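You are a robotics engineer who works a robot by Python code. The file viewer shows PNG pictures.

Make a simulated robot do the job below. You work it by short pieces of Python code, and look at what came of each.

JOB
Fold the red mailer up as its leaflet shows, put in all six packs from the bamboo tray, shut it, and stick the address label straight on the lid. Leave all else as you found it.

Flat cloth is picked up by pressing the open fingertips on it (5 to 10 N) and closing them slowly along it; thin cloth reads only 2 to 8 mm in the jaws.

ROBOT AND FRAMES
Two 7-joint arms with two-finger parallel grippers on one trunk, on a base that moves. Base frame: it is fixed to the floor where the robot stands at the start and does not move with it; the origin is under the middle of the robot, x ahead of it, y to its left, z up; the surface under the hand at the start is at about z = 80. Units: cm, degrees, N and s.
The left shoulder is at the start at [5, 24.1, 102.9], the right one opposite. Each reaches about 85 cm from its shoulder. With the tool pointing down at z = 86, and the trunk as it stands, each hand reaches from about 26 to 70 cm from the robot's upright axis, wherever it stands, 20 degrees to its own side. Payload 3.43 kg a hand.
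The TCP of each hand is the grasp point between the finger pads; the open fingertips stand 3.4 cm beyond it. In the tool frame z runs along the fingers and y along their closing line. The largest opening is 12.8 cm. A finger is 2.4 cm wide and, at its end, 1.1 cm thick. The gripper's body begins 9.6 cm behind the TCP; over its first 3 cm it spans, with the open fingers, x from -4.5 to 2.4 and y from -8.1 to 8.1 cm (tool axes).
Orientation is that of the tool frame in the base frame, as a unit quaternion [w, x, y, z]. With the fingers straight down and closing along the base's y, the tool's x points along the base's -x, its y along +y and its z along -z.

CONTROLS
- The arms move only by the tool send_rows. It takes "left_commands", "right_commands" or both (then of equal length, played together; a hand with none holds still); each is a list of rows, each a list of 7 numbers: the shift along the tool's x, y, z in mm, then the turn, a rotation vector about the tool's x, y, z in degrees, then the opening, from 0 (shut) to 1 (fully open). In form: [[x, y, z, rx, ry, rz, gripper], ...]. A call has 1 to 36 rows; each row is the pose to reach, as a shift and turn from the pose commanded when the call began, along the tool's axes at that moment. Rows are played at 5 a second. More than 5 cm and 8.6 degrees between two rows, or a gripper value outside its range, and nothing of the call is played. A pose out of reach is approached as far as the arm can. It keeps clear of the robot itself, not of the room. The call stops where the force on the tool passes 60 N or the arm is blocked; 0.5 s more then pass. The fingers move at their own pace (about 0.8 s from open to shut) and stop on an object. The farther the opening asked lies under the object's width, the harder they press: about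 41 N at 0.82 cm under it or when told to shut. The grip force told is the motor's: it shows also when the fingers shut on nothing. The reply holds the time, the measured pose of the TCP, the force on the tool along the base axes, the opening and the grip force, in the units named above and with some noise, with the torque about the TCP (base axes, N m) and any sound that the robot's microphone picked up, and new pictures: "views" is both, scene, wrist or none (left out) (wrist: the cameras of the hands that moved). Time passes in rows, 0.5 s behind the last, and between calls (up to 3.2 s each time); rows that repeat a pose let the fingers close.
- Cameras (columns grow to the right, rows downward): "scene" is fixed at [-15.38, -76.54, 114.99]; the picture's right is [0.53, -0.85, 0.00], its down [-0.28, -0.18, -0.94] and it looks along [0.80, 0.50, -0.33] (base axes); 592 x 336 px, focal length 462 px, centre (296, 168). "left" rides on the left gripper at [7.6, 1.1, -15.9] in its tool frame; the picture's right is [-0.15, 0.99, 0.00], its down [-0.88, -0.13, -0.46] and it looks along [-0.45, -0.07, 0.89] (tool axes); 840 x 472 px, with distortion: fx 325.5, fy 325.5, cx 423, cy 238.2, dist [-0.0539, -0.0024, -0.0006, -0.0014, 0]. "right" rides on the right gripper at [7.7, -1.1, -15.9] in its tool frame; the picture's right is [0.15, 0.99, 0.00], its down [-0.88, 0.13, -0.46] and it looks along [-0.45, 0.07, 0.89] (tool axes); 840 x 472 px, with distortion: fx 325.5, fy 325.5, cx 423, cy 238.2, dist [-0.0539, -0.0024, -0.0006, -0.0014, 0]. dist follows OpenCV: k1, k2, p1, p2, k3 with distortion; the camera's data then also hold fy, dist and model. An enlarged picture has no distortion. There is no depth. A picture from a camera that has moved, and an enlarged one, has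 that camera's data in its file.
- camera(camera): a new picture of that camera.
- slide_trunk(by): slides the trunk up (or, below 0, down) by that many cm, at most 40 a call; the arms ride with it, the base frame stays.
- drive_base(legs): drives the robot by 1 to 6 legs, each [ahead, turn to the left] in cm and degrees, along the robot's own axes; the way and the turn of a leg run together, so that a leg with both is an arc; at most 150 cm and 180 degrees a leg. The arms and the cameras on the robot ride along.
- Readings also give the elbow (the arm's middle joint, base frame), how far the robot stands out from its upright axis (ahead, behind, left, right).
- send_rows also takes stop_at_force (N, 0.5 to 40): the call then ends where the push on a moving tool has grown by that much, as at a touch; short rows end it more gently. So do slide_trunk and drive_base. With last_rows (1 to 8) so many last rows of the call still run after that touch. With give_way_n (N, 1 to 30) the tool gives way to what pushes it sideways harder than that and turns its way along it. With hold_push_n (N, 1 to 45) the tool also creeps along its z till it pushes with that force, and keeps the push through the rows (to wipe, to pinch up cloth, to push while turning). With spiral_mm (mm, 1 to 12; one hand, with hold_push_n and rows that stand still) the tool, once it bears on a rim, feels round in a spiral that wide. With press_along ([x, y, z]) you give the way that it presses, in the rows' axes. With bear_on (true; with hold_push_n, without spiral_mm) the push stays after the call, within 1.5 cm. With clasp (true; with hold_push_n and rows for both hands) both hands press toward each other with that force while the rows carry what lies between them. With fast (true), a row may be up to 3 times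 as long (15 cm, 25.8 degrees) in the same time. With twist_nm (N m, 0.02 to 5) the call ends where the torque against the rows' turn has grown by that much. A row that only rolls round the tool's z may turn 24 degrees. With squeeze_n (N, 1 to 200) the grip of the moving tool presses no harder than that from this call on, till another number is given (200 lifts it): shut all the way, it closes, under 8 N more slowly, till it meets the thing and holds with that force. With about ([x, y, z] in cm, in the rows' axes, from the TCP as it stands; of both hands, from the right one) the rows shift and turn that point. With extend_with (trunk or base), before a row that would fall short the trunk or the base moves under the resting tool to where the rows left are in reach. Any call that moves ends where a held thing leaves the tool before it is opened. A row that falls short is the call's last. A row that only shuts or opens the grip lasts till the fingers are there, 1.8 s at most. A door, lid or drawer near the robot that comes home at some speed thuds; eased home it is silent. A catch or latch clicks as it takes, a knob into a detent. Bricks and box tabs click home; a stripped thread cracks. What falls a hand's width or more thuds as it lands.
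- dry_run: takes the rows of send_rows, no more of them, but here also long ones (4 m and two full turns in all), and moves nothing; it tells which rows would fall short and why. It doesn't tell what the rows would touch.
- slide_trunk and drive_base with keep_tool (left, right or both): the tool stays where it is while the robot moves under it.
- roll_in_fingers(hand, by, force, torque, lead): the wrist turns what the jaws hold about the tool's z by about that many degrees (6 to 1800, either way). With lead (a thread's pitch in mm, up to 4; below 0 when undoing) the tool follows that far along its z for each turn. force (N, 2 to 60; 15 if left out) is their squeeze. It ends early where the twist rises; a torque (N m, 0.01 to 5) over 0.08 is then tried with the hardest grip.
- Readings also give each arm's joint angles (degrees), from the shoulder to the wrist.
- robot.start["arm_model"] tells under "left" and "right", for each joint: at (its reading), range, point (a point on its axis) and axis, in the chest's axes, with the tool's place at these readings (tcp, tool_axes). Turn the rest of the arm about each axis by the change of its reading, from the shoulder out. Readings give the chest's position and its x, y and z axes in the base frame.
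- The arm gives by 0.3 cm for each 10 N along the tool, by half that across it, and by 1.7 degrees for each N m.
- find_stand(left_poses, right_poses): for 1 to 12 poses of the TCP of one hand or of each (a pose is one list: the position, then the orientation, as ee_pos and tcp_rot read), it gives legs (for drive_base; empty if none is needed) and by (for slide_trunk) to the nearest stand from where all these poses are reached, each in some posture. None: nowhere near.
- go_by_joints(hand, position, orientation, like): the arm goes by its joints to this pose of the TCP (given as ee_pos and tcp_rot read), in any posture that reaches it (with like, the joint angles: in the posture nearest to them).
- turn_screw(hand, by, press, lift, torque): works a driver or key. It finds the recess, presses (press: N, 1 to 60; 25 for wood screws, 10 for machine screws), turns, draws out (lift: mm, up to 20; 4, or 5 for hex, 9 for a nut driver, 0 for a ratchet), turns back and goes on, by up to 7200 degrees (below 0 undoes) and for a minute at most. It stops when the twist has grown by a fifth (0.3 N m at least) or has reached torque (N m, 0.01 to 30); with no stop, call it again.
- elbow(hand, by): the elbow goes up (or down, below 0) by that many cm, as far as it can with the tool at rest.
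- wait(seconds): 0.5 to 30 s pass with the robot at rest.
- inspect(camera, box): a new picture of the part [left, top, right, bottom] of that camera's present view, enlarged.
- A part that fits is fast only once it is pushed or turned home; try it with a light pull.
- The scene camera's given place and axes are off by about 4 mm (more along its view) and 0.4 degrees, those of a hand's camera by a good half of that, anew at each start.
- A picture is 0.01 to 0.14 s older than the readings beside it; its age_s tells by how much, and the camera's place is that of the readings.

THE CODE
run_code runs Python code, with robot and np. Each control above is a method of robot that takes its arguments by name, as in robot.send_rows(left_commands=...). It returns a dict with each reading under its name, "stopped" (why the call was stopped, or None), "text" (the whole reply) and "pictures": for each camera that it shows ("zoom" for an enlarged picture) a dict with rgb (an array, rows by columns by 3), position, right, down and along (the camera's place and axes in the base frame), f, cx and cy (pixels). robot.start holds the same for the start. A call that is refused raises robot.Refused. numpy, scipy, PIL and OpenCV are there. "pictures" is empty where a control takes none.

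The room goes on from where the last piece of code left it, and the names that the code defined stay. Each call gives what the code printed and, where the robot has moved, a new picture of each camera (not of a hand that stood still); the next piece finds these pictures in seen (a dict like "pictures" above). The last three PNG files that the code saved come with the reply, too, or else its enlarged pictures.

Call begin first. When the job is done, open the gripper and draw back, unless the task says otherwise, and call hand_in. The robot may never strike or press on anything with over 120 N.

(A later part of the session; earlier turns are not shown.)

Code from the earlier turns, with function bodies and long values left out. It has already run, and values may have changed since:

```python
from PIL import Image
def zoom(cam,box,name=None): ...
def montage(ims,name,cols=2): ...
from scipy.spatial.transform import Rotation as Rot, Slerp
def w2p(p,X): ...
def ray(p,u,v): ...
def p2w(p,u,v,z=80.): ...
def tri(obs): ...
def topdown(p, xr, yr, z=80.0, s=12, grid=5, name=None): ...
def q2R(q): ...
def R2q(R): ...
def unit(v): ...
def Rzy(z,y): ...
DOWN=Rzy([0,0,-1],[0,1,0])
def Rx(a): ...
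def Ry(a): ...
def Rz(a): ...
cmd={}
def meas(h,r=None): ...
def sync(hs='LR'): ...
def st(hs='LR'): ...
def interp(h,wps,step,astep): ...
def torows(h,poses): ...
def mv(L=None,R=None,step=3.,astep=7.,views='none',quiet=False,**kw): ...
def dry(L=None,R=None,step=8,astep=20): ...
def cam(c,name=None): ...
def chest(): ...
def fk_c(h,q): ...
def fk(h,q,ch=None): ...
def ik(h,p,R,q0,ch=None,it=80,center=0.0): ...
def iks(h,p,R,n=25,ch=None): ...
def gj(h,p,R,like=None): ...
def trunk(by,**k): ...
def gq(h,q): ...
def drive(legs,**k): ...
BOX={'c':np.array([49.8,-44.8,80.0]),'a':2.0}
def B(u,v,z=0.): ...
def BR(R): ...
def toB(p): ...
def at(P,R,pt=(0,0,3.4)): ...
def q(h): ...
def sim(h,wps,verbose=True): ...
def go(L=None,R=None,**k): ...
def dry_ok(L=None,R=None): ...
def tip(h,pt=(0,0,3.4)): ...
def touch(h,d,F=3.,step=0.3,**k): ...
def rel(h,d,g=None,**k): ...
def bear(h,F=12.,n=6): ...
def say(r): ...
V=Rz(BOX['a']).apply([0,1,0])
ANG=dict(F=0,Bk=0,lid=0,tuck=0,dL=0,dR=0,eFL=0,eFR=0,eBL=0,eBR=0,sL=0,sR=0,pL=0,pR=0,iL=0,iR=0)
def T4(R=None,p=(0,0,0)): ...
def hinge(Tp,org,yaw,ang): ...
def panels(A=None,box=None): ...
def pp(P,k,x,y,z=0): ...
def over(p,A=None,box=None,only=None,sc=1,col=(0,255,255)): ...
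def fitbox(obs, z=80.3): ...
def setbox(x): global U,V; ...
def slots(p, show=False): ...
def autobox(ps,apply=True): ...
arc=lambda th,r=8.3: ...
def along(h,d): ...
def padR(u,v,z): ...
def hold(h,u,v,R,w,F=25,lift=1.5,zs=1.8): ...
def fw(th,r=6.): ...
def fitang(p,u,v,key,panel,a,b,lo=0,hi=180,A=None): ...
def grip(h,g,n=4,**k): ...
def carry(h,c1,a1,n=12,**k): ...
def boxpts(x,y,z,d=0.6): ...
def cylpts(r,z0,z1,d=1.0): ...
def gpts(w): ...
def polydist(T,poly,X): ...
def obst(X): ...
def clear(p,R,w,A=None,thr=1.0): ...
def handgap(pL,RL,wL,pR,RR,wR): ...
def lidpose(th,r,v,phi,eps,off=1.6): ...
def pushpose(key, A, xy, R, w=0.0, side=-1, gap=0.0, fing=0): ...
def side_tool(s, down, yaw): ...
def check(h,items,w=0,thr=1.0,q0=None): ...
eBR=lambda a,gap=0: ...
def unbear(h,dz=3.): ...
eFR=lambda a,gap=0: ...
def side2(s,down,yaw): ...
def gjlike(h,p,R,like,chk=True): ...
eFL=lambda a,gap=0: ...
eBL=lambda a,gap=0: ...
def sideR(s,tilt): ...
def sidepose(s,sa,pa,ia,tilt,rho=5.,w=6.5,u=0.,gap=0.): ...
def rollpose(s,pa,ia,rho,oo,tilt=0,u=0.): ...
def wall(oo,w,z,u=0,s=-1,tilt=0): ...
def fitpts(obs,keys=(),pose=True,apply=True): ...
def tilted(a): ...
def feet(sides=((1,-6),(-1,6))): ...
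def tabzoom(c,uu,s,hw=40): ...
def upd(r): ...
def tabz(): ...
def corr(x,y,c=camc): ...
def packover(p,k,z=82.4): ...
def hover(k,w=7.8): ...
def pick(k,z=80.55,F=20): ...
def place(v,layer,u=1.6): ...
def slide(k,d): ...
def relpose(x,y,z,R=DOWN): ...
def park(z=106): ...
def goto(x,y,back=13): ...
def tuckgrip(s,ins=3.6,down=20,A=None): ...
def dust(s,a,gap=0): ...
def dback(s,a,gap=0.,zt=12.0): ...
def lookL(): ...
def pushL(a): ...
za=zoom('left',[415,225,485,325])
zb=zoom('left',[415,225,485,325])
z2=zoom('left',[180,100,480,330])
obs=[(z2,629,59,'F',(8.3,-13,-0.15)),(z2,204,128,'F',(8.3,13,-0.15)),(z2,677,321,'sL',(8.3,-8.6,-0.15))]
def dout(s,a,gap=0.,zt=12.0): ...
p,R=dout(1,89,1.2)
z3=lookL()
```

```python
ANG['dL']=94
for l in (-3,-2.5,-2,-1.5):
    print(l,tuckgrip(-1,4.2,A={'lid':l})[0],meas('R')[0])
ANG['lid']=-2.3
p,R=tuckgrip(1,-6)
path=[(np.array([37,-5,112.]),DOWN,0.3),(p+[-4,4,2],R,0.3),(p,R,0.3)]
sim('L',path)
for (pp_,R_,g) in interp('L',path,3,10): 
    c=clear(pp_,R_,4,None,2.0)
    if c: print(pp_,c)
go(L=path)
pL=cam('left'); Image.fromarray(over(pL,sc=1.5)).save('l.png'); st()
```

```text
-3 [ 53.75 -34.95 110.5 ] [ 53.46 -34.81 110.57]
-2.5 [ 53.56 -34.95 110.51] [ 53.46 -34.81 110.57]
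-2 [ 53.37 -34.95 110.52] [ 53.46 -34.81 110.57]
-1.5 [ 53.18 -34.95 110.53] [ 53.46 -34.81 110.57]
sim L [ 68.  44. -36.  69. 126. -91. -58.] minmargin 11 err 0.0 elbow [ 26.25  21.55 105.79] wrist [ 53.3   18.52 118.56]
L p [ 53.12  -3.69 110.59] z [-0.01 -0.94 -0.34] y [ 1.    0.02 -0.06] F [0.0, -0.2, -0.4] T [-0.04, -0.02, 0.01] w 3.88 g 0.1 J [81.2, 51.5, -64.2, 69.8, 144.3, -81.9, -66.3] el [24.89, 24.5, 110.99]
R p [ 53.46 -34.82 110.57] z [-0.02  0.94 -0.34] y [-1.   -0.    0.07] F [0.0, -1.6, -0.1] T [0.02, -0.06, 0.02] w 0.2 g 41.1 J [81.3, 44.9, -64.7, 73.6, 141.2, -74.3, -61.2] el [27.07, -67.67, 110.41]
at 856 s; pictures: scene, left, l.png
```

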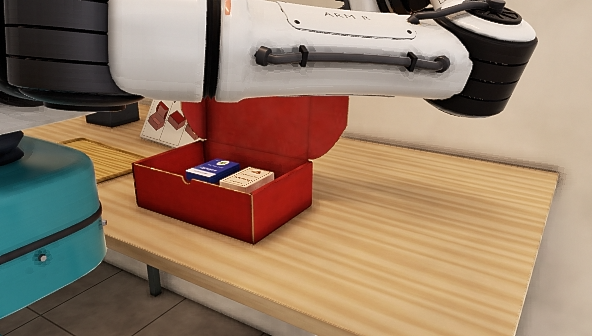

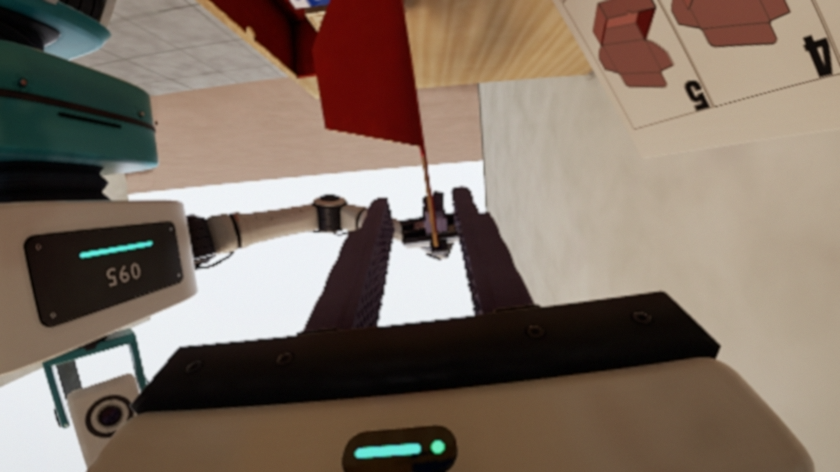

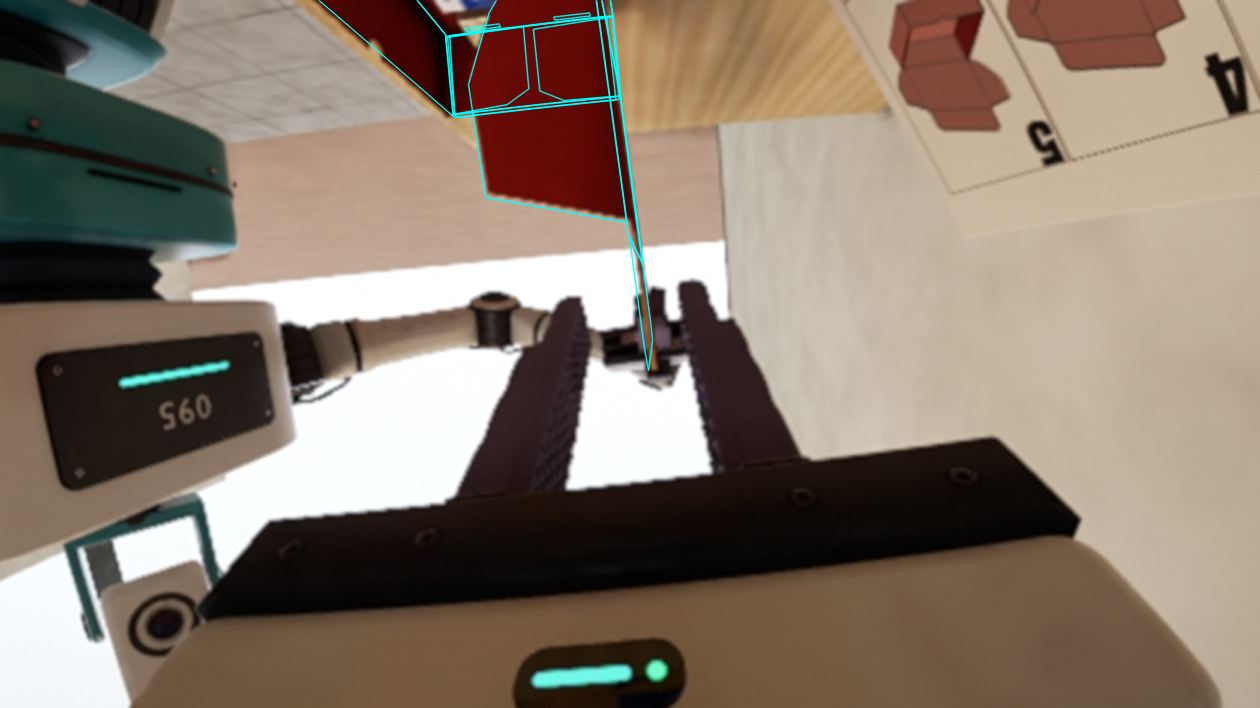

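```python
go(L=[(*tuckgrip(1,4.2),0.3)])
grip('L',0,5,squeeze_n=45); st()
grip('R',0.3,3)
go(R=[(*tuckgrip(-1,-6),0.3)]); st()
pR=cam('right'); Image.fromarray(over(pR,sc=1.5)).save('r.png')
R0=dust(-1,0)[1]
items=[((at(B(12.5,-23,19.5),R0),R0),None),(dust(-1,0,2),{'dR':2})]+[(dust(-1,a),{'dR':a}) for a in (0,20,40,60,80,100,120,141)]
check('R',items)
```

```text
L p [ 53.13 -13.84 110.65] z [-0.01 -0.94 -0.34] y [ 1.    0.01 -0.06] F [1.8, 2.8, 0.4] T [-0.02, 0.1, -0.12] w 0.21 g 40.7 J [84.1, 44.3, -69.0, 77.1, 142.3, -68.6, -59.6] el [27.42, 21.44, 111.14]
R p [ 53.49 -34.9  110.63] z [-0.03  0.94 -0.35] y [-1.   -0.01  0.07] F [-1.6, 0.1, 1.2] T [0.0, -0.08, 0.35] w 0.2 g 41.3 J [81.9, 44.6, -64.6, 73.0, 141.4, -75.1, -61.1] el [27.14, -67.45, 110.28]
L p [ 53.11 -13.87 110.65] z [-0.01 -0.94 -0.35] y [ 1.    0.01 -0.06] F [-0.2, 0.6, -0.1] T [-0.01, 0.0, -0.1] w 0.21 g 41.4 J [83.8, 44.4, -69.0, 77.4, 142.3, -68.3, -59.8] el [27.42, 21.53, 111.2]
R p [ 53.62 -45.22 110.47] z [-0.03  0.94 -0.34] y [-1.   -0.02  0.06] F [-0.3, 0.5, 0.1] T [-0.01, 0.01, 0.01] w 3.8 g 0.1 J [81.1, 49.3, -61.2, 60.9, 143.3, -90.2, -69.4] el [25.37, -69.59, 110.73]
None [ 12.5 -23.   19.5] [  65.   39.  -33.   42.  120. -104.  -84.] 0.0 11 [ 27.28 -65.77 104.19] | 
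{'dR': 2} [ 12.79 -18.05  19.39] [ 61.  37. -30.  52. 119. -98. -78.] 0.0 17 [ 27.1  -64.87 102.08] | 
{'dR': 0} [ 10.79 -18.05  19.5 ] [ 56.  40. -28.  60. 120. -96. -75.] 0.0 19 [ 25.27 -66.27 100.86] | f+/dR:0.0 f-/dR:1.0
{'dR': 20} [  8.78 -18.19  19.62] [ 49.  43. -23.  70. 121. -93. -71.] 0.0 22 [ 22.88 -67.71  99.39] | f+/dR:0.0 f-/dR:0.9
{'dR': 40} [  6.74 -17.56  19.74] [ 43.  45. -18.  79. 120. -90. -67.] 0.0 25 [ 20.61 -68.61  97.94] | f+/dR:0.0 f-/dR:0.8
{'dR': 60} [  5.   -16.16  19.84] [ 37.  46. -14.  88. 119. -86. -62.] 0.0 29 [ 18.79 -68.93  96.58] | f+/dR:0.0 f-/dR:0.5
{'dR': 80} [  3.89 -14.2   19.9 ] [ 28.  45.  -7. 100. 113. -79. -54.] 0.0 36 [ 16.21 -68.92  94.59] | f+/dR:0.0 f-/dR:0.3
{'dR': 100} [  3.6  -11.93  19.92] [ 23.  45.  -5. 110. 106. -71. -45.] 0.0 34 [ 14.57 -68.65  93.32] | f+/dR:0.0 f-/dR:0.0
{'dR': 120} [ 4.08 -9.92 19.89] [ 20.  45.  -7. 117.  98. -63. -37.] 0.0 27 [ 13.77 -68.61  92.87] | f+/dR:0.0 f-/dR:0.0
{'dR': 141} [ 5.1  -8.3  19.83] [ 21.  46. -11. 122.  88. -55. -26.] 0.0 22 [ 13.64 -69.02  93.25] | f+/dR:0.3 f-/dR:0.0
at 862 s; pictures: scene, right, left, r.png
```

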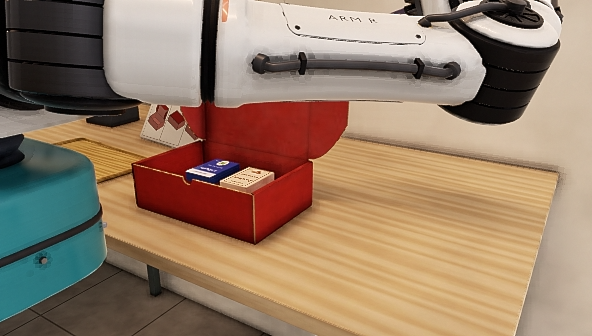

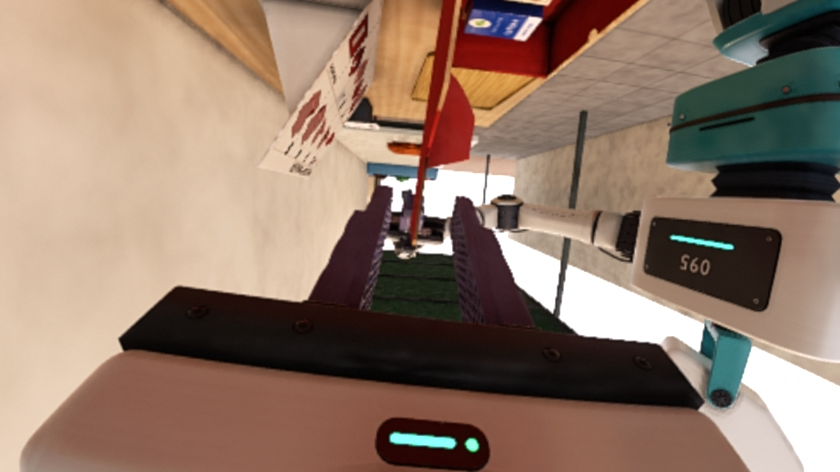

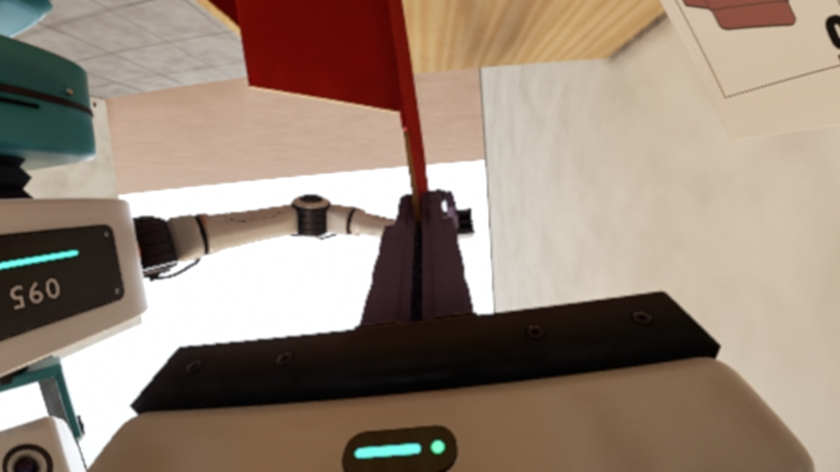

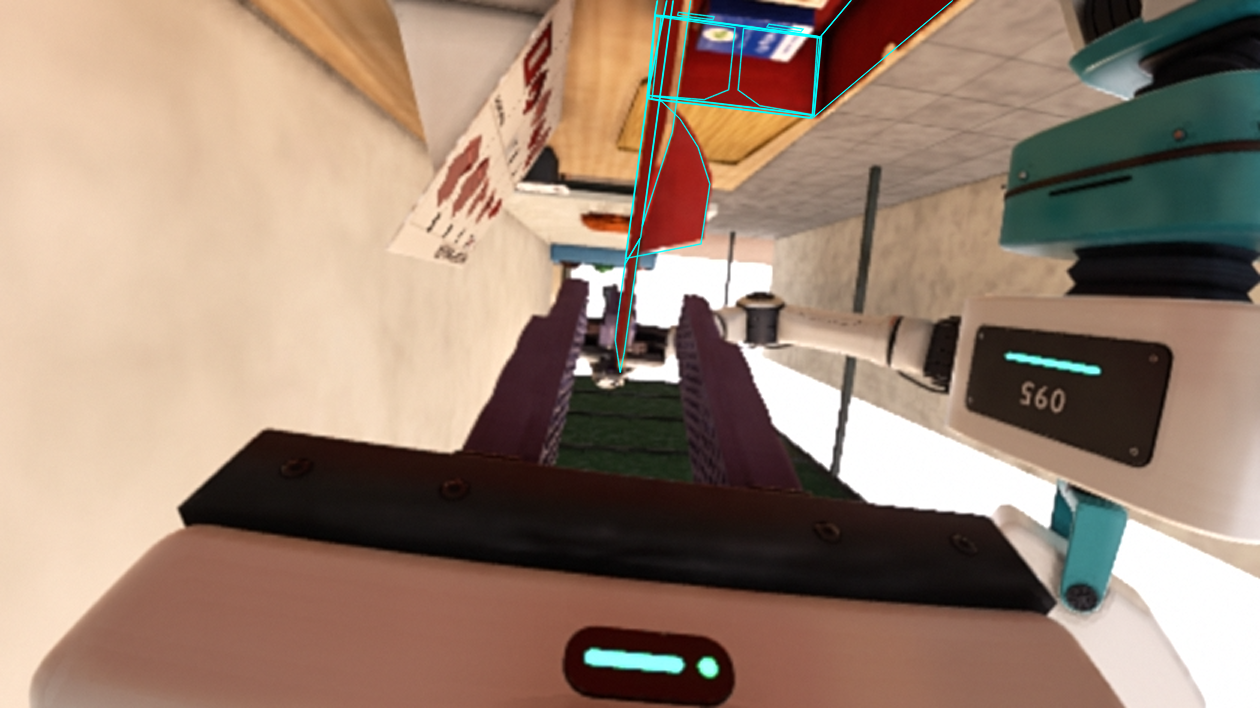

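```python
path=[(at(B(12,-23,28),R0),R0,0),(at(B(12.5,-23,19.5),R0),R0,0),(*dust(-1,0,2),0)]
for (pp_,R_,g) in interp('R',path,2,10): 
    c=clear(pp_,R_,0,None,1.5)
    if c: print(pp_,c)
go(R=path); st()
for a in (30,60,90,120):
    mv(R=[(*dust(-1,x),0) for x in (a-20,a-10,a)],step=1.0,quiet=True); print(a); st()
pR=cam('right'); Image.fromarray(over(pR,{'dR':120},sc=1.5)).save('r.png')
```

```text
L p [ 53.1  -13.87 110.65] z [-0.01 -0.94 -0.35] y [ 1.    0.01 -0.06] F [0.8, 0.4, 0.0] T [-0.01, 0.0, -0.11] w 0.21 g 41.3 J [84.8, 44.6, -70.1, 77.3, 143.1, -68.1, -60.0] el [27.67, 21.57, 111.44]
R p [ 56.3  -45.68 100.49] z [-0.01  0.95 -0.31] y [-1.   -0.02 -0.  ] F [0.1, 0.0, 1.0] T [-0.02, -0.01, -0.02] w 0.01 g 31.4 J [72.7, 44.9, -63.3, 51.0, 143.3, -89.2, -86.3] el [26.62, -67.73, 106.56]
30
L p [ 53.02 -14.15 110.58] z [-0.03 -0.94 -0.34] y [ 1.   -0.   -0.06] F [-1.4, -2.2, 0.2] T [0.1, 0.04, -0.64] w 0.23 g 40.8 J [84.6, 43.9, -70.1, 76.3, 143.5, -69.3, -60.7] el [27.65, 21.33, 111.38]
R p [ 51.12 -45.67 100.86] z [ 0.03  0.95 -0.31] y [-1.    0.03  0.  ] F [2.3, 2.3, -0.5] T [-0.05, -0.05, -0.14] w 0.01 g 31.3 J [65.9, 58.5, -61.7, 74.3, 146.9, -77.8, -81.8] el [20.56, -72.43, 106.76]
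60
L p [ 53.09 -14.09 110.69] z [-0.03 -0.94 -0.34] y [ 1.   -0.   -0.06] F [-2.2, 0.5, 0.1] T [-0.15, 0.15, -0.62] w 0.23 g 40.9 J [84.6, 44.0, -70.0, 76.3, 143.5, -69.3, -60.8] el [27.65, 21.33, 111.38]
R p [ 48.28 -43.85 101.  ] z [ 0.08  0.95 -0.31] y [-1.    0.08 -0.  ] F [2.8, 0.3, 0.0] T [-0.07, -0.04, -0.11] w 0.01 g 31.5 J [62.1, 65.0, -60.5, 87.8, 147.5, -68.3, -78.8] el [17.55, -74.48, 107.0]
90
L p [ 53.08 -13.87 110.72] z [-0.02 -0.94 -0.34] y [ 1.   -0.   -0.06] F [-1.2, 1.0, -0.3] T [-0.01, 0.11, -0.55] w 0.23 g 40.8 J [84.6, 44.2, -70.0, 76.5, 143.4, -69.1, -60.7] el [27.21, 21.24, 111.5]
R p [ 46.17 -40.76 101.07] z [ 0.22  0.93 -0.31] y [-0.97  0.23  0.  ] F [0.8, -1.9, 0.7] T [0.02, 0.0, -0.03] w 0.01 g 32.5 J [58.0, 72.3, -60.5, 105.3, 145.7, -49.1, -72.0] el [14.02, -76.05, 108.13]
120
L p [ 53.12 -13.84 110.73] z [-0.01 -0.94 -0.35] y [ 1.    0.01 -0.06] F [-1.4, 1.8, 0.5] T [0.04, 0.06, -0.33] w 0.18 g 41.3 J [84.6, 44.4, -70.1, 76.9, 143.2, -68.6, -60.4] el [27.64, 21.57, 111.42]
R p [ 46.1  -37.49 101.  ] z [ 0.37  0.88 -0.31] y [-0.92  0.39 -0.  ] F [-0.3, -1.7, 0.4] T [-0.04, -0.01, -0.05] w 0.01 g 31.6 J [59.6, 74.1, -64.6, 117.1, 134.0, -31.1, -57.1] el [13.35, -76.53, 108.55]
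at 871 s; pictures: scene, right, r.png
```

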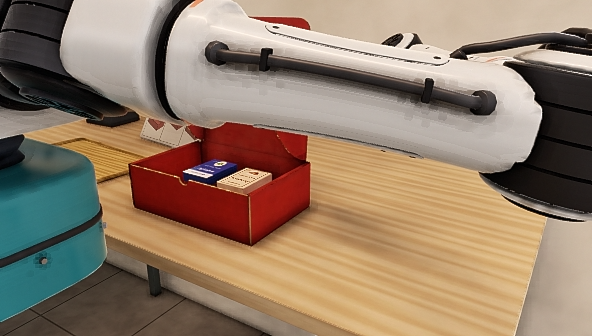

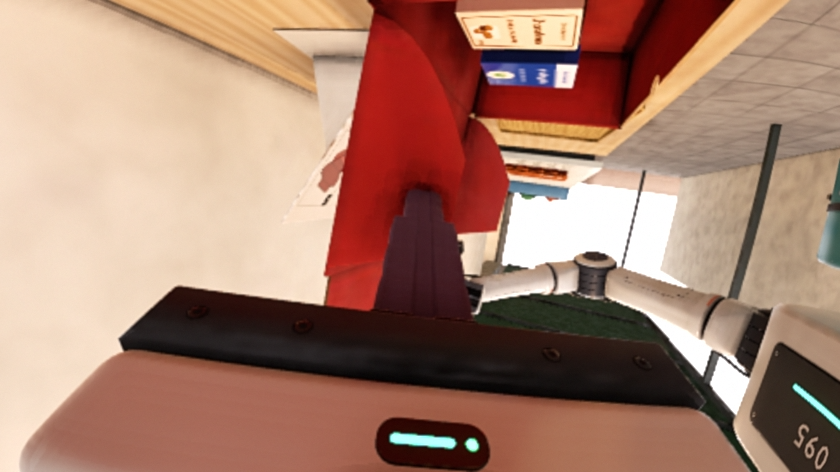

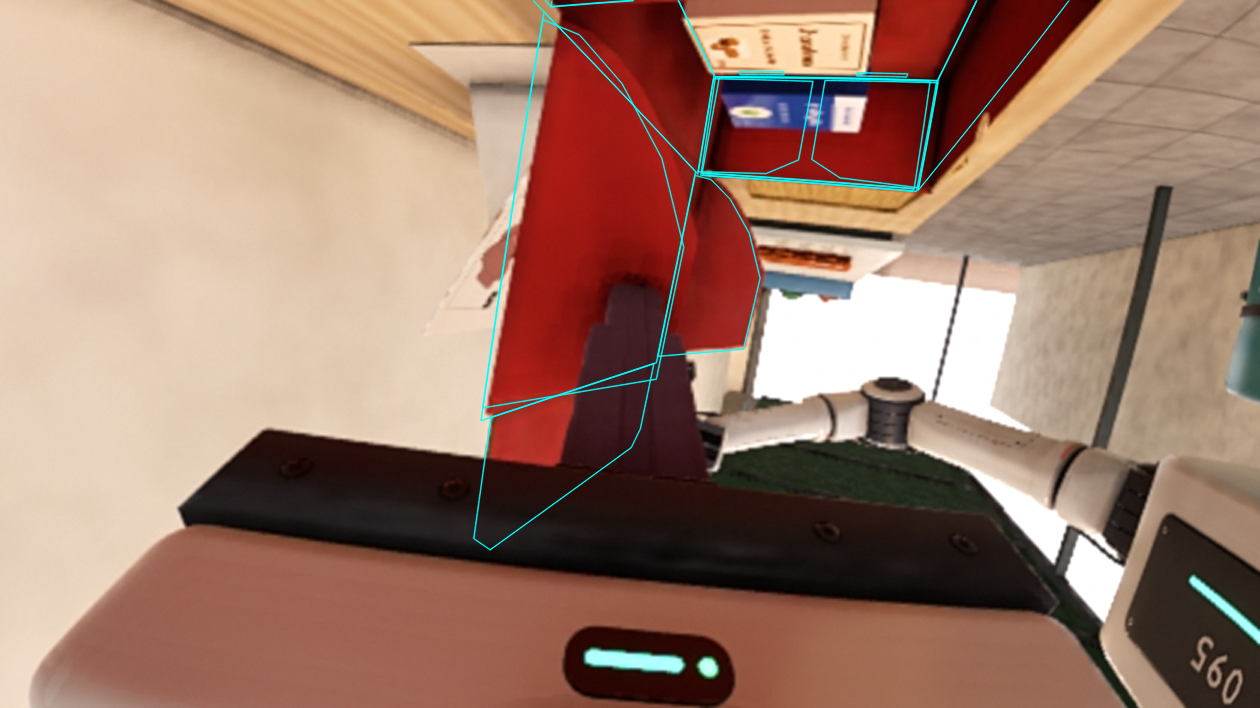

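```python
mv(R=[(*dust(-1,x),0) for x in (130,137,143)],step=0.8,quiet=True); st()
pr=cam('right')
p0,R0=dust(-1,80,2)
mv(R=[(*dust(-1,x),0) for x in (130,120,100)]+[(p0,R0,0)],step=2,quiet=True)
ANG['dR']=94
tR=np.array([36.5,-36.0,111.])
path=[(p0+[-3,-5,3],R0,0),(np.array([36.5,-41,110.]),DOWN,0),(tR,DOWN,0.8)]
sim('R',path); go(R=path)
pR=cam('right')
uv=w2p(pR,np.array([B(4,-12,20)]))[0]; print(uv)
z3=zoom('right',[uv[0]-35,uv[1]-55,uv[0]+35,uv[1]+45])
z2=zoom('right',[360,100,660,330])
montage([over(pr,{'dR':143}),over(z3),over(z2)],'z.png',1)
```

```text
L p [ 53.16 -13.81 110.63] z [-0.01 -0.94 -0.35] y [ 1.    0.01 -0.06] F [-0.5, 3.1, 0.6] T [0.01, 0.04, -0.17] w 0.18 g 41.0 J [84.6, 44.6, -70.1, 77.2, 143.1, -68.2, -60.2] el [27.32, 21.66, 111.52]
R p [ 46.96 -35.57 100.91] z [ 0.47  0.83 -0.31] y [-0.87  0.49  0.  ] F [-0.6, -4.0, -0.5] T [-0.02, -0.02, -0.08] w 0.01 g 31.3 J [66.0, 72.9, -72.4, 122.1, 115.5, -20.9, -36.1] el [14.1, -76.22, 109.08]
sim R [ 126.   35.  -92.  104.  123. -101.   72.] minmargin 10 err 0.0 elbow [ 25.67 -63.29 128.06] wrist [ 36.49 -36.01 134.6 ]
[402.84 277.93]
at 879 s; pictures: scene, right, z.png
```

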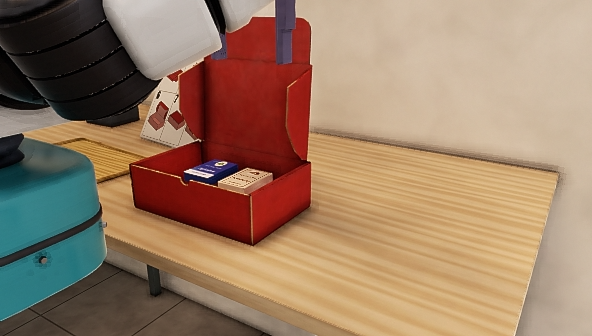

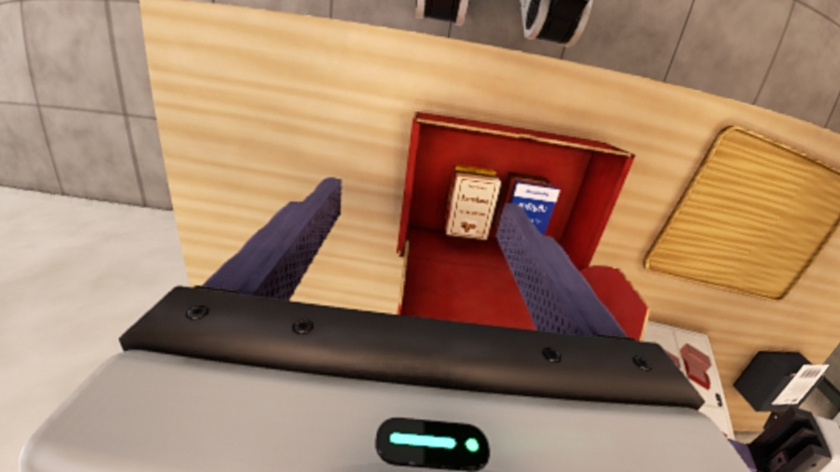

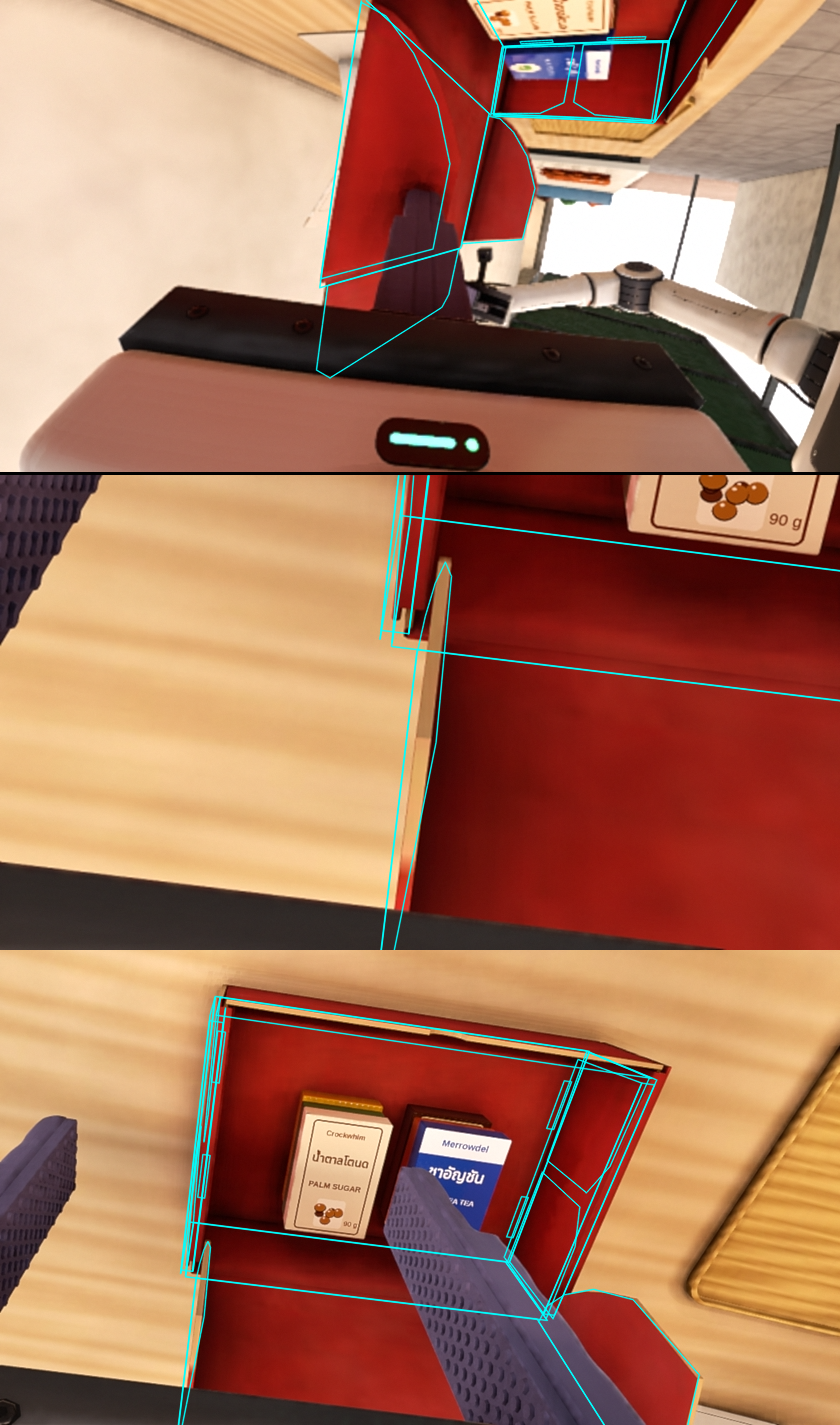

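```python
obs=[(z2,228,52,'F',(8.3,13,-0.15)),(z2,664,119,'F',(8.3,-13,-0.15)),(z2,191,319,'sR',(8.3,8.6,-0.15))]
fitpts(obs)
for l in (-3,-3.5,-4,-4.5,-5):
    print(l,tuckgrip(1,4.2,A={'lid':l})[0],meas('L')[0])
print(fitang(z3,425,262,'dR','dR',(7.4,7.8,-0.15),(7.4,13.8,-0.15),60,120))
montage([over(z3,{'dR':90}),over(z2,{'dR':90})],'z.png',1)
```

```text
fit [ 42.6  -23.89   0.81] res [0.15 0.15 0.16]
-3 [ 52.93 -13.19 110.5 ] [ 53.13 -13.83 110.71]
-3.5 [ 53.12 -13.19 110.48] [ 53.13 -13.83 110.71]
-4 [ 53.31 -13.19 110.46] [ 53.13 -13.83 110.71]
-4.5 [ 53.5  -13.19 110.45] [ 53.13 -13.83 110.71]
-5 [ 53.69 -13.18 110.43] [ 53.13 -13.83 110.71]
[(np.float64(88.5), np.float64(0.02))]
at 879 s; pictures: z.png
```

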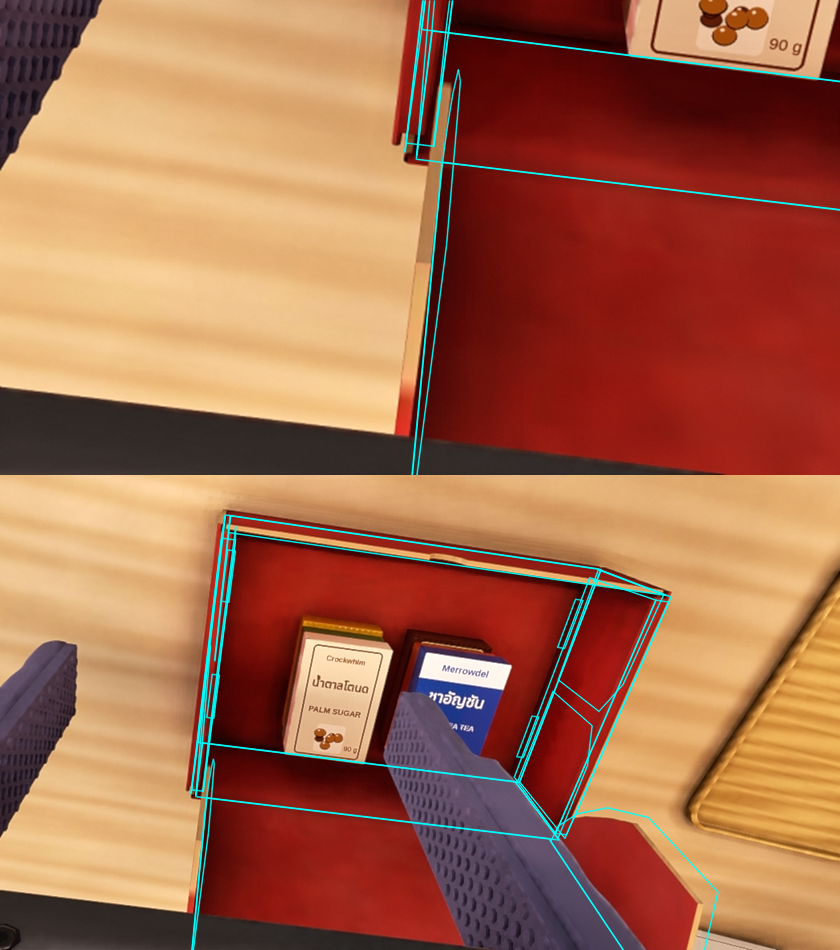

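```python
setbox([42.75,-24.25,0.8]); ANG['lid']=-3.2; ANG['dR']=89
def pushR(a):
    p0,R0=dust(-1,80,2)
    go(R=[(np.array([36.5,-41,110.]),DOWN,0),(p0+[-3,-5,3],R0,0),(p0,R0,0)])
    mv(R=[(*dust(-1,x),0) for x in (90,100,110,120,130,140,a)],step=1.0,quiet=True); st()
    pr=cam('right')
    mv(R=[(*dust(-1,x),0) for x in (130,120,100)]+[(p0,R0,0)],step=2,quiet=True)
    go(R=[(p0+[-3,-5,3],R0,0),(np.array([36.5,-41,110.]),DOWN,0),(tR,DOWN,0.8)])
    return pr,zoom('right',[uv[0]-35,uv[1]-55,uv[0]+35,uv[1]+45])
pr,z3=pushR(146)
z2=zoom('right',[360,100,660,330])
montage([over(pr,{'dR':146}),over(z3,{'dR':95}),over(z2,{'dR':95})],'z.png',1)
```

```text
L p [ 53.15 -13.8  110.72] z [-0.   -0.94 -0.35] y [ 1.    0.02 -0.06] F [-0.4, 3.9, 0.7] T [0.03, 0.01, -0.08] w 0.18 g 41.0 J [83.7, 44.8, -69.5, 77.6, 142.5, -67.9, -60.3] el [27.01, 21.62, 111.61]
R p [ 46.9  -35.09 101.07] z [ 0.47  0.83 -0.31] y [-0.87  0.49 -0.  ] F [-1.2, -4.3, -0.7] T [-0.02, 0.02, -0.04] w 0.01 g 31.7 J [87.1, 72.6, -96.9, 122.0, 127.5, -14.8, -45.9] el [15.09, -76.38, 112.58]
at 893 s; pictures: scene, z.png
```

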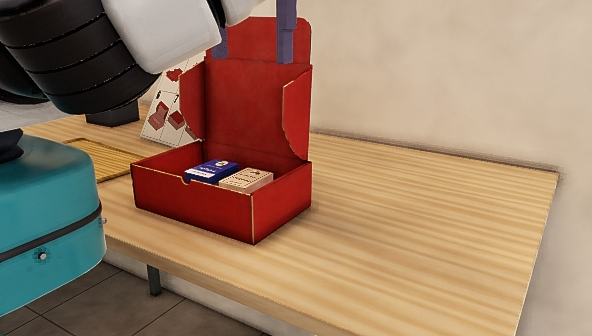

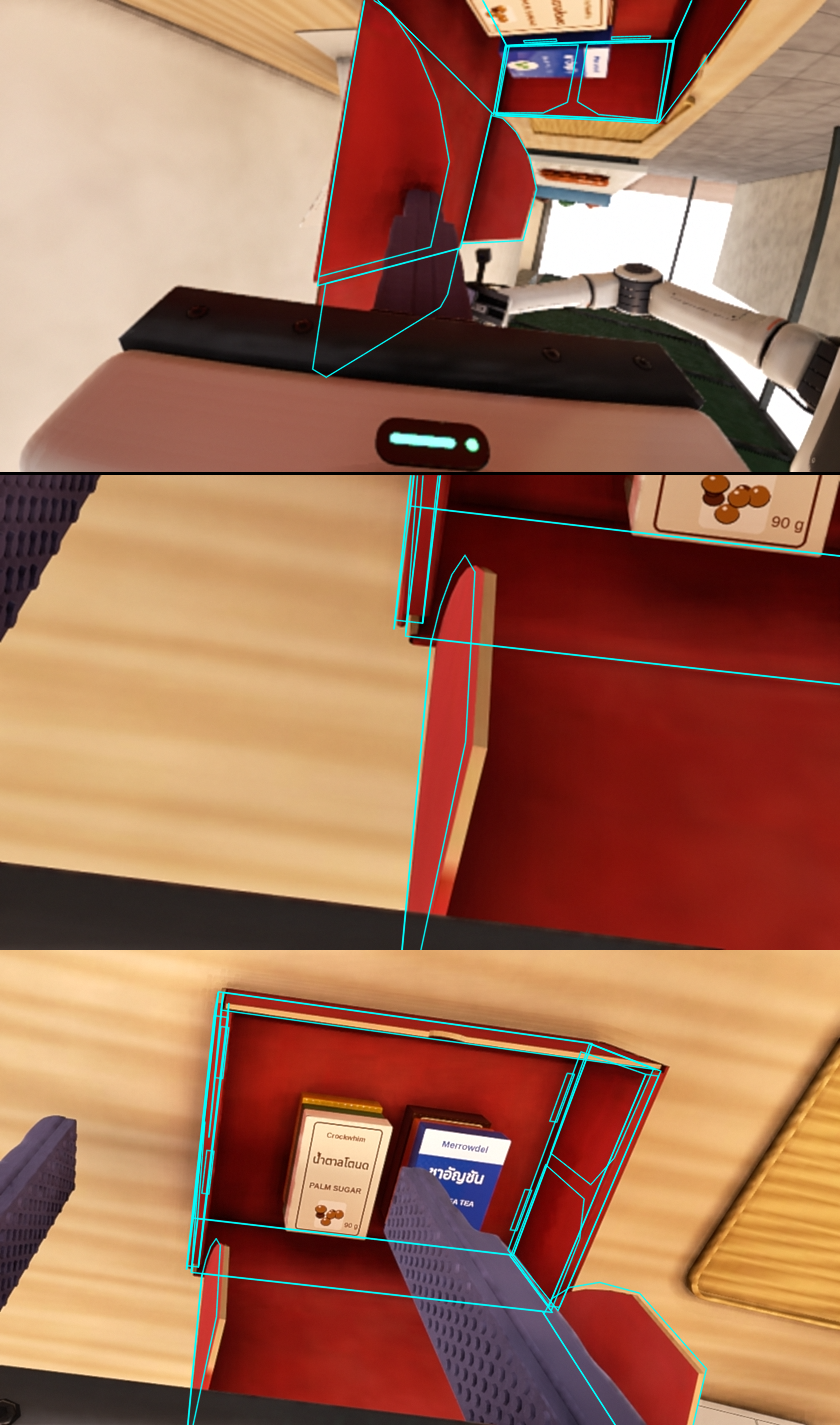

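```python
ANG['dR']=98
p,R=dback(-1,100,1.3)
print(clear(p,R,0,None,2.0), handgap.__doc__)
grip('R',0,3)
go(R=[(p+[-5,0,4],R,0),(p,R,0)])
mv(R=[(*dback(-1,94),0)],step=0.4,quiet=True); st()
mv(R=[(p,R,0)],step=1.5,quiet=True)
go(R=[(p+[-5,0,4],R,0),(tR,DOWN,0.8)])
z3=zoom('right',[uv[0]-35,uv[1]-55,uv[0]+35,uv[1]+45])
montage([z3['rgb'],over(z3,{'dR':95})],'z.png',1)
```

```text
f-/dR:1.5 None
L p [ 53.17 -13.91 110.62] z [-0.01 -0.94 -0.35] y [ 1.    0.01 -0.06] F [0.5, 1.2, 0.3] T [-0.05, 0.02, -0.12] w 0.18 g 41.5 J [83.5, 44.6, -69.5, 77.5, 142.6, -68.0, -60.5] el [27.36, 21.95, 111.73]
R p [ 46.7  -34.72 104.33] z [ 0.12 -0.   -0.99] y [-0.01  1.   -0.  ] F [0.1, 0.0, 0.0] T [0.01, -0.01, 0.03] w 0.01 g 29.5 J [112.1, 30.5, -93.1, 95.5, 103.3, -93.4, 64.3] el [29.68, -60.99, 124.04]
at 900 s; pictures: scene, z.png
```

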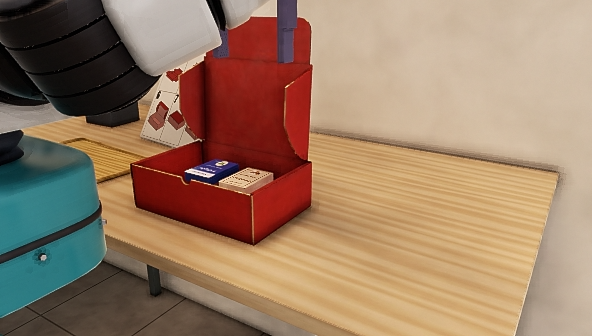

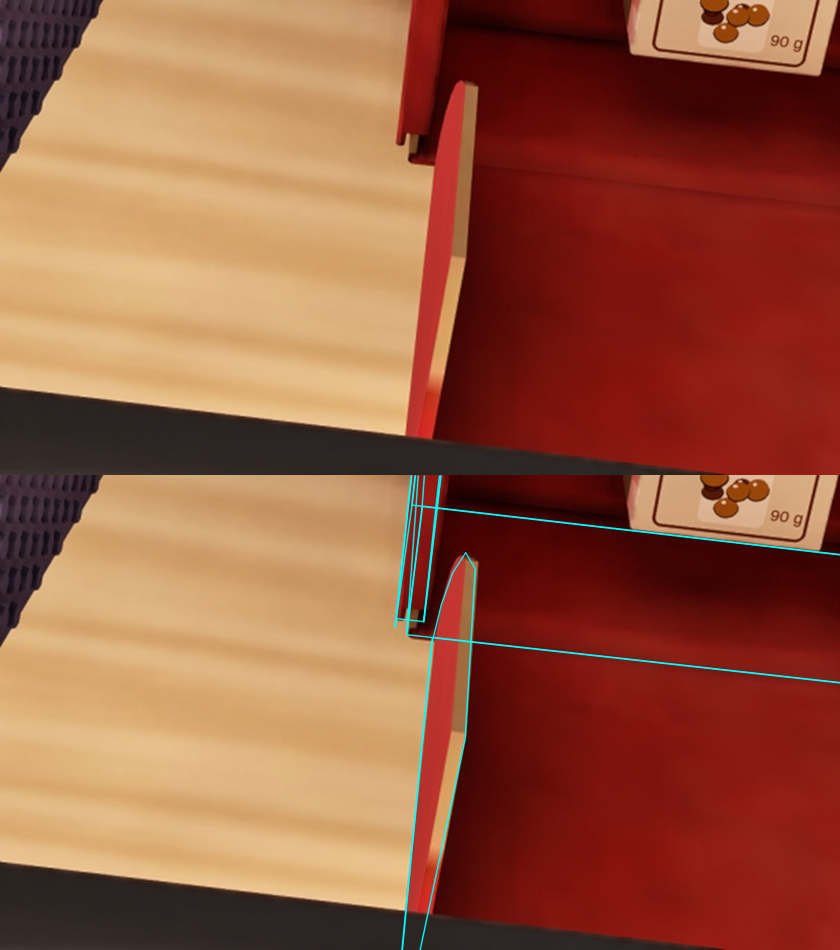

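```python
ANG['dR']=94.5
setbox([42.85,-24.3,0.8]); ANG['lid']=-3.0
print(tuckgrip(1,4.2)[0],meas('L')[0],cmd['L'][0])
check('L',[(tuckgrip(1,4.2,A={'tuck':a}),{'tuck':a}) for a in (0,20,40,60,70,80,90,100)],w=0.3,thr=1.5)
```

```text
[ 53.18 -13.61 110.5 ] [ 53.17 -13.9  110.61] [ 53.23 -13.86 110.52]
{'tuck': 0} [10.4   7.35 29.34] [ 64.  32. -32.  77. 115. -84. -47.] 0.0 31 [ 28.91  16.88 103.24] | f+/tuck:0.0 f-/tuck:0.0
{'tuck': 20} [ 9.04  7.35 29.25] [ 56.  35. -26.  91. 109. -77. -59.] 0.0 38 [ 26.55  18.42 100.6 ] | f+/tuck:0.0 f-/tuck:0.0
{'tuck': 40} [ 7.8   7.35 28.7 ] [ 47.  37. -20. 102. 103. -71. -73.] 0.0 42 [23.76 19.26 97.56] | f+/tuck:0.0 f-/tuck:0.0
{'tuck': 60} [ 6.82  7.35 27.76] [ 36.  35. -13. 110.  99. -65. -91.] 0.0 34 [20.69 18.74 93.9 ] | f+/tuck:0.0 f-/tuck:0.0
{'tuck': 70} [ 6.47  7.35 27.18] [  31.   33.  -10.  113.   97.  -64. -102.] 0.0 31 [19.13 17.72 91.86] | f+/tuck:0.0 f-/tuck:0.0
{'tuck': 80} [ 6.23  7.35 26.55] [  26.   29.   -6.  114.   96.  -63. -114.] 0.0 30 [17.63 16.22 89.87] | f+/tuck:0.0 f-/tuck:0.0 f-/dL:0.8
{'tuck': 90} [ 6.09  7.35 25.88] [  22.   25.   -3.  114.   95.  -64. -128.] 0.0 30 [16.3  14.22 88.03] | f+/tuck:0.0 f-/tuck:0.0 f-/dL:0.0
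{'tuck': 100} [ 6.08  7.35 25.2 ] [  19.   20.   -0.  113.   96.  -65. -142.] 0.0 30 [15.27 11.77 86.47] | f+/tuck:0.0 f+/dL:1.5 f-/tuck:0.0 f-/dL:0.0
at 900 s; pictures: none, as the robot has not moved
```

```python
def tg2(s,ins=3.3,down=0,rho=5.7,A=None):
    P=panels(A); T=P['tuck'][0]; ex,ey,n=T[:3,0],T[:3,1],T[:3,2]
    d=-s*ey*np.cos(np.radians(down))-ex*np.sin(np.radians(down))
    R=Rzy(d,-s*n)
    return at(pp(P,'tuck',rho,s*(11.55-ins),-0.15),R),R
for dn,rho in ((0,5.8),(20,5.0)):
    check('L',[(tg2(1,3.1,dn,rho,A={'tuck':a}),{'tuck':a}) for a in (0,40,80,90,95,100)],w=0.3,thr=2.5)
```

```text
{'tuck': 0} [10.53  8.45 31.23] [ 49.  24. -12.  78. 115. -84. -52.] 0.0 31 [26.9  13.38 96.22] | f+/tuck:0.0 f-/tuck:0.0
{'tuck': 40} [ 6.69  8.45 30.24] [ 41.  25.  -8.  90. 115. -82. -89.] 0.0 33 [24.2  13.98 93.51] | f+/tuck:0.0 f-/tuck:0.0
{'tuck': 80} [ 4.38  8.45 27.01] [  33.   22.   -3.   95.  112.  -85. -129.] 0.0 30 [21.59 12.88 90.59] | f+/tuck:0.0 f-/tuck:0.0 f-/dL:1.0
{'tuck': 90} [ 4.2   8.45 26.01] [  32.   21.   -2.   95.  110.  -86. -140.] 0.0 29 [21.17 12.15 89.92] | f+/tuck:0.0 f+/dL:2.3 f-/tuck:0.0 f-/dL:0.2
{'tuck': 95} [ 4.17  8.45 25.51] [  31.   20.   -1.   95.  109.  -87. -146.] 0.0 26 [21.   11.73 89.62] | f+/tuck:0.0 f+/dL:1.9 f-/tuck:0.0 f-/dL:0.2
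{'tuck': 100} [ 4.19  8.45 25.  ] [  31.   19.    0.   94.  108.  -88. -151.] 0.0 21 [20.88 11.29 89.34] | f+/tuck:0.0 f+/dL:1.5 f-/tuck:0.0 f-/dL:0.2
{'tuck': 0} [10.47  8.45 30.43] [ 65.  33. -32.  76. 116. -85. -47.] 0.0 30 [ 28.96  17.26 103.98] | f+/tuck:0.0 f-/tuck:0.0
{'tuck': 40} [ 7.16  8.45 29.59] [ 47.  39. -19. 103. 105. -72. -72.] 0.0 41 [23.37 20.02 97.97] | f+/tuck:0.0 f-/tuck:0.0
{'tuck': 80} [ 5.16  8.45 26.81] [  24.   31.   -4.  116.   97.  -64. -114.] 0.0 28 [16.7  16.87 89.78] | f+/tuck:0.0 f-/tuck:0.0 f-/dL:1.3
{'tuck': 90} [ 5.    8.45 25.96] [  19.   26.   -0.  116.   96.  -65. -128.] 0.0 28 [15.3  14.54 87.74] | f+/tuck:0.0 f+/dL:2.4 f-/tuck:0.0 f-/dL:0.6
{'tuck': 95} [ 4.97  8.45 25.52] [  18.   23.    1.  116.   96.  -66. -135.] 0.0 28 [14.71 13.27 86.88] | f+/tuck:0.0 f+/dL:2.0 f-/tuck:0.0 f-/dL:0.2
{'tuck': 100} [ 4.99  8.45 25.08] [  16.   20.    3.  115.   97.  -67. -142.] 0.0 29 [14.22 11.93 86.12] | f+/tuck:0.0 f+/dL:1.6 f-/tuck:0.0 f-/dL:0.0
at 900 s; pictures: none, as the robot has not moved
```

```python
P=panels(); hp=pp(P,'tuck',0,0,0); 
p0,R0,g0=cmd['L']
def rollL(a):
    Q=Rot.from_rotvec(-V*np.radians(a))
    return hp+Q.apply(p0-hp),Q*R0,0
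print(rollL(60)[0],tuckgrip(1,4.2,A={'tuck':60})[0],V)
dry_ok(L=[rollL(a) for a in range(10,90,10)])
for a in (20,40,60,75):
    mv(L=[rollL(x) for x in (a-15,a-10,a-5,a)],step=1,astep=4,quiet=True); print(a); st()
pS=cam('scene'); pL=cam('left')
montage([over(pS,{'tuck':75},sc=1.42),over(pL,{'tuck':75})],'z.png',1)
```

```text
[ 48.57 -13.93 108.46] [ 48.56 -13.67 108.41] [-0.01  1.    0.  ]
20
L p [ 51.38 -13.74 110.63] z [ 0.11 -0.94 -0.33] y [0.96 0.01 0.27] F [-2.4, 0.5, 0.8] T [0.06, 0.37, -0.22] w 0.21 g 40.9 J [78.7, 51.1, -64.8, 90.9, 136.6, -57.9, -72.0] el [24.51, 23.96, 110.07]
R p [ 36.67 -36.23 111.11] z [-0.  0. -1.] y [ 0.01  1.   -0.  ] F [0.5, -0.1, -0.1] T [-0.02, 0.02, -0.02] w 10.21 g 0.1 J [120.1, 35.4, -86.2, 104.4, 119.9, -103.6, 73.7] el [27.11, -63.42, 126.65]
40
L p [ 49.84 -13.74 109.88] z [ 0.21 -0.94 -0.28] y [0.81 0.01 0.59] F [-0.7, 0.2, -1.3] T [-0.03, 0.44, -0.2] w 0.21 g 41.1 J [72.4, 56.8, -61.5, 102.0, 132.6, -47.0, -87.4] el [21.82, 26.02, 108.72]
R p [ 36.7  -36.23 111.1 ] z [-0.  0. -1.] y [ 0.01  1.   -0.  ] F [-0.1, 0.1, 0.3] T [0.03, 0.0, 0.02] w 10.21 g 0.1 J [120.0, 35.5, -86.2, 104.6, 119.8, -103.5, 73.7] el [26.77, -63.73, 126.78]
60
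L p [ 48.61 -13.75 108.49] z [ 0.29 -0.94 -0.2 ] y [0.56 0.   0.83] F [0.2, -0.1, -0.3] T [-0.11, 0.34, -0.11] w 0.21 g 40.6 J [63.9, 61.1, -58.0, 110.1, 132.2, -36.5, -108.3] el [19.29, 27.69, 107.01]
R p [ 36.69 -36.24 111.09] z [-0.  0. -1.] y [ 0.01  1.   -0.  ] F [-0.1, 0.1, 0.1] T [0.01, 0.01, -0.04] w 10.21 g 0.1 J [120.9, 35.4, -87.2, 104.4, 120.4, -103.1, 73.3] el [26.71, -63.16, 127.17]
75
L p [ 47.92 -13.95 107.34] z [ 0.33 -0.94 -0.12] y [ 0.33 -0.    0.94] F [0.7, -0.1, -0.4] T [-0.05, 0.42, -0.16] w 0.21 g 40.6 J [53.3, 61.6, -51.3, 113.7, 132.2, -31.0, -126.4] el [17.64, 27.54, 104.6]
R p [ 36.7  -36.23 111.09] z [-0.  0. -1.] y [ 0.01  1.   -0.  ] F [0.6, 0.0, -0.1] T [0.04, 0.03, 0.02] w 10.21 g 0.0 J [120.9, 35.5, -87.2, 104.4, 120.4, -103.1, 73.3] el [26.71, -63.16, 127.17]
at 909 s; pictures: scene, left, z.png
```

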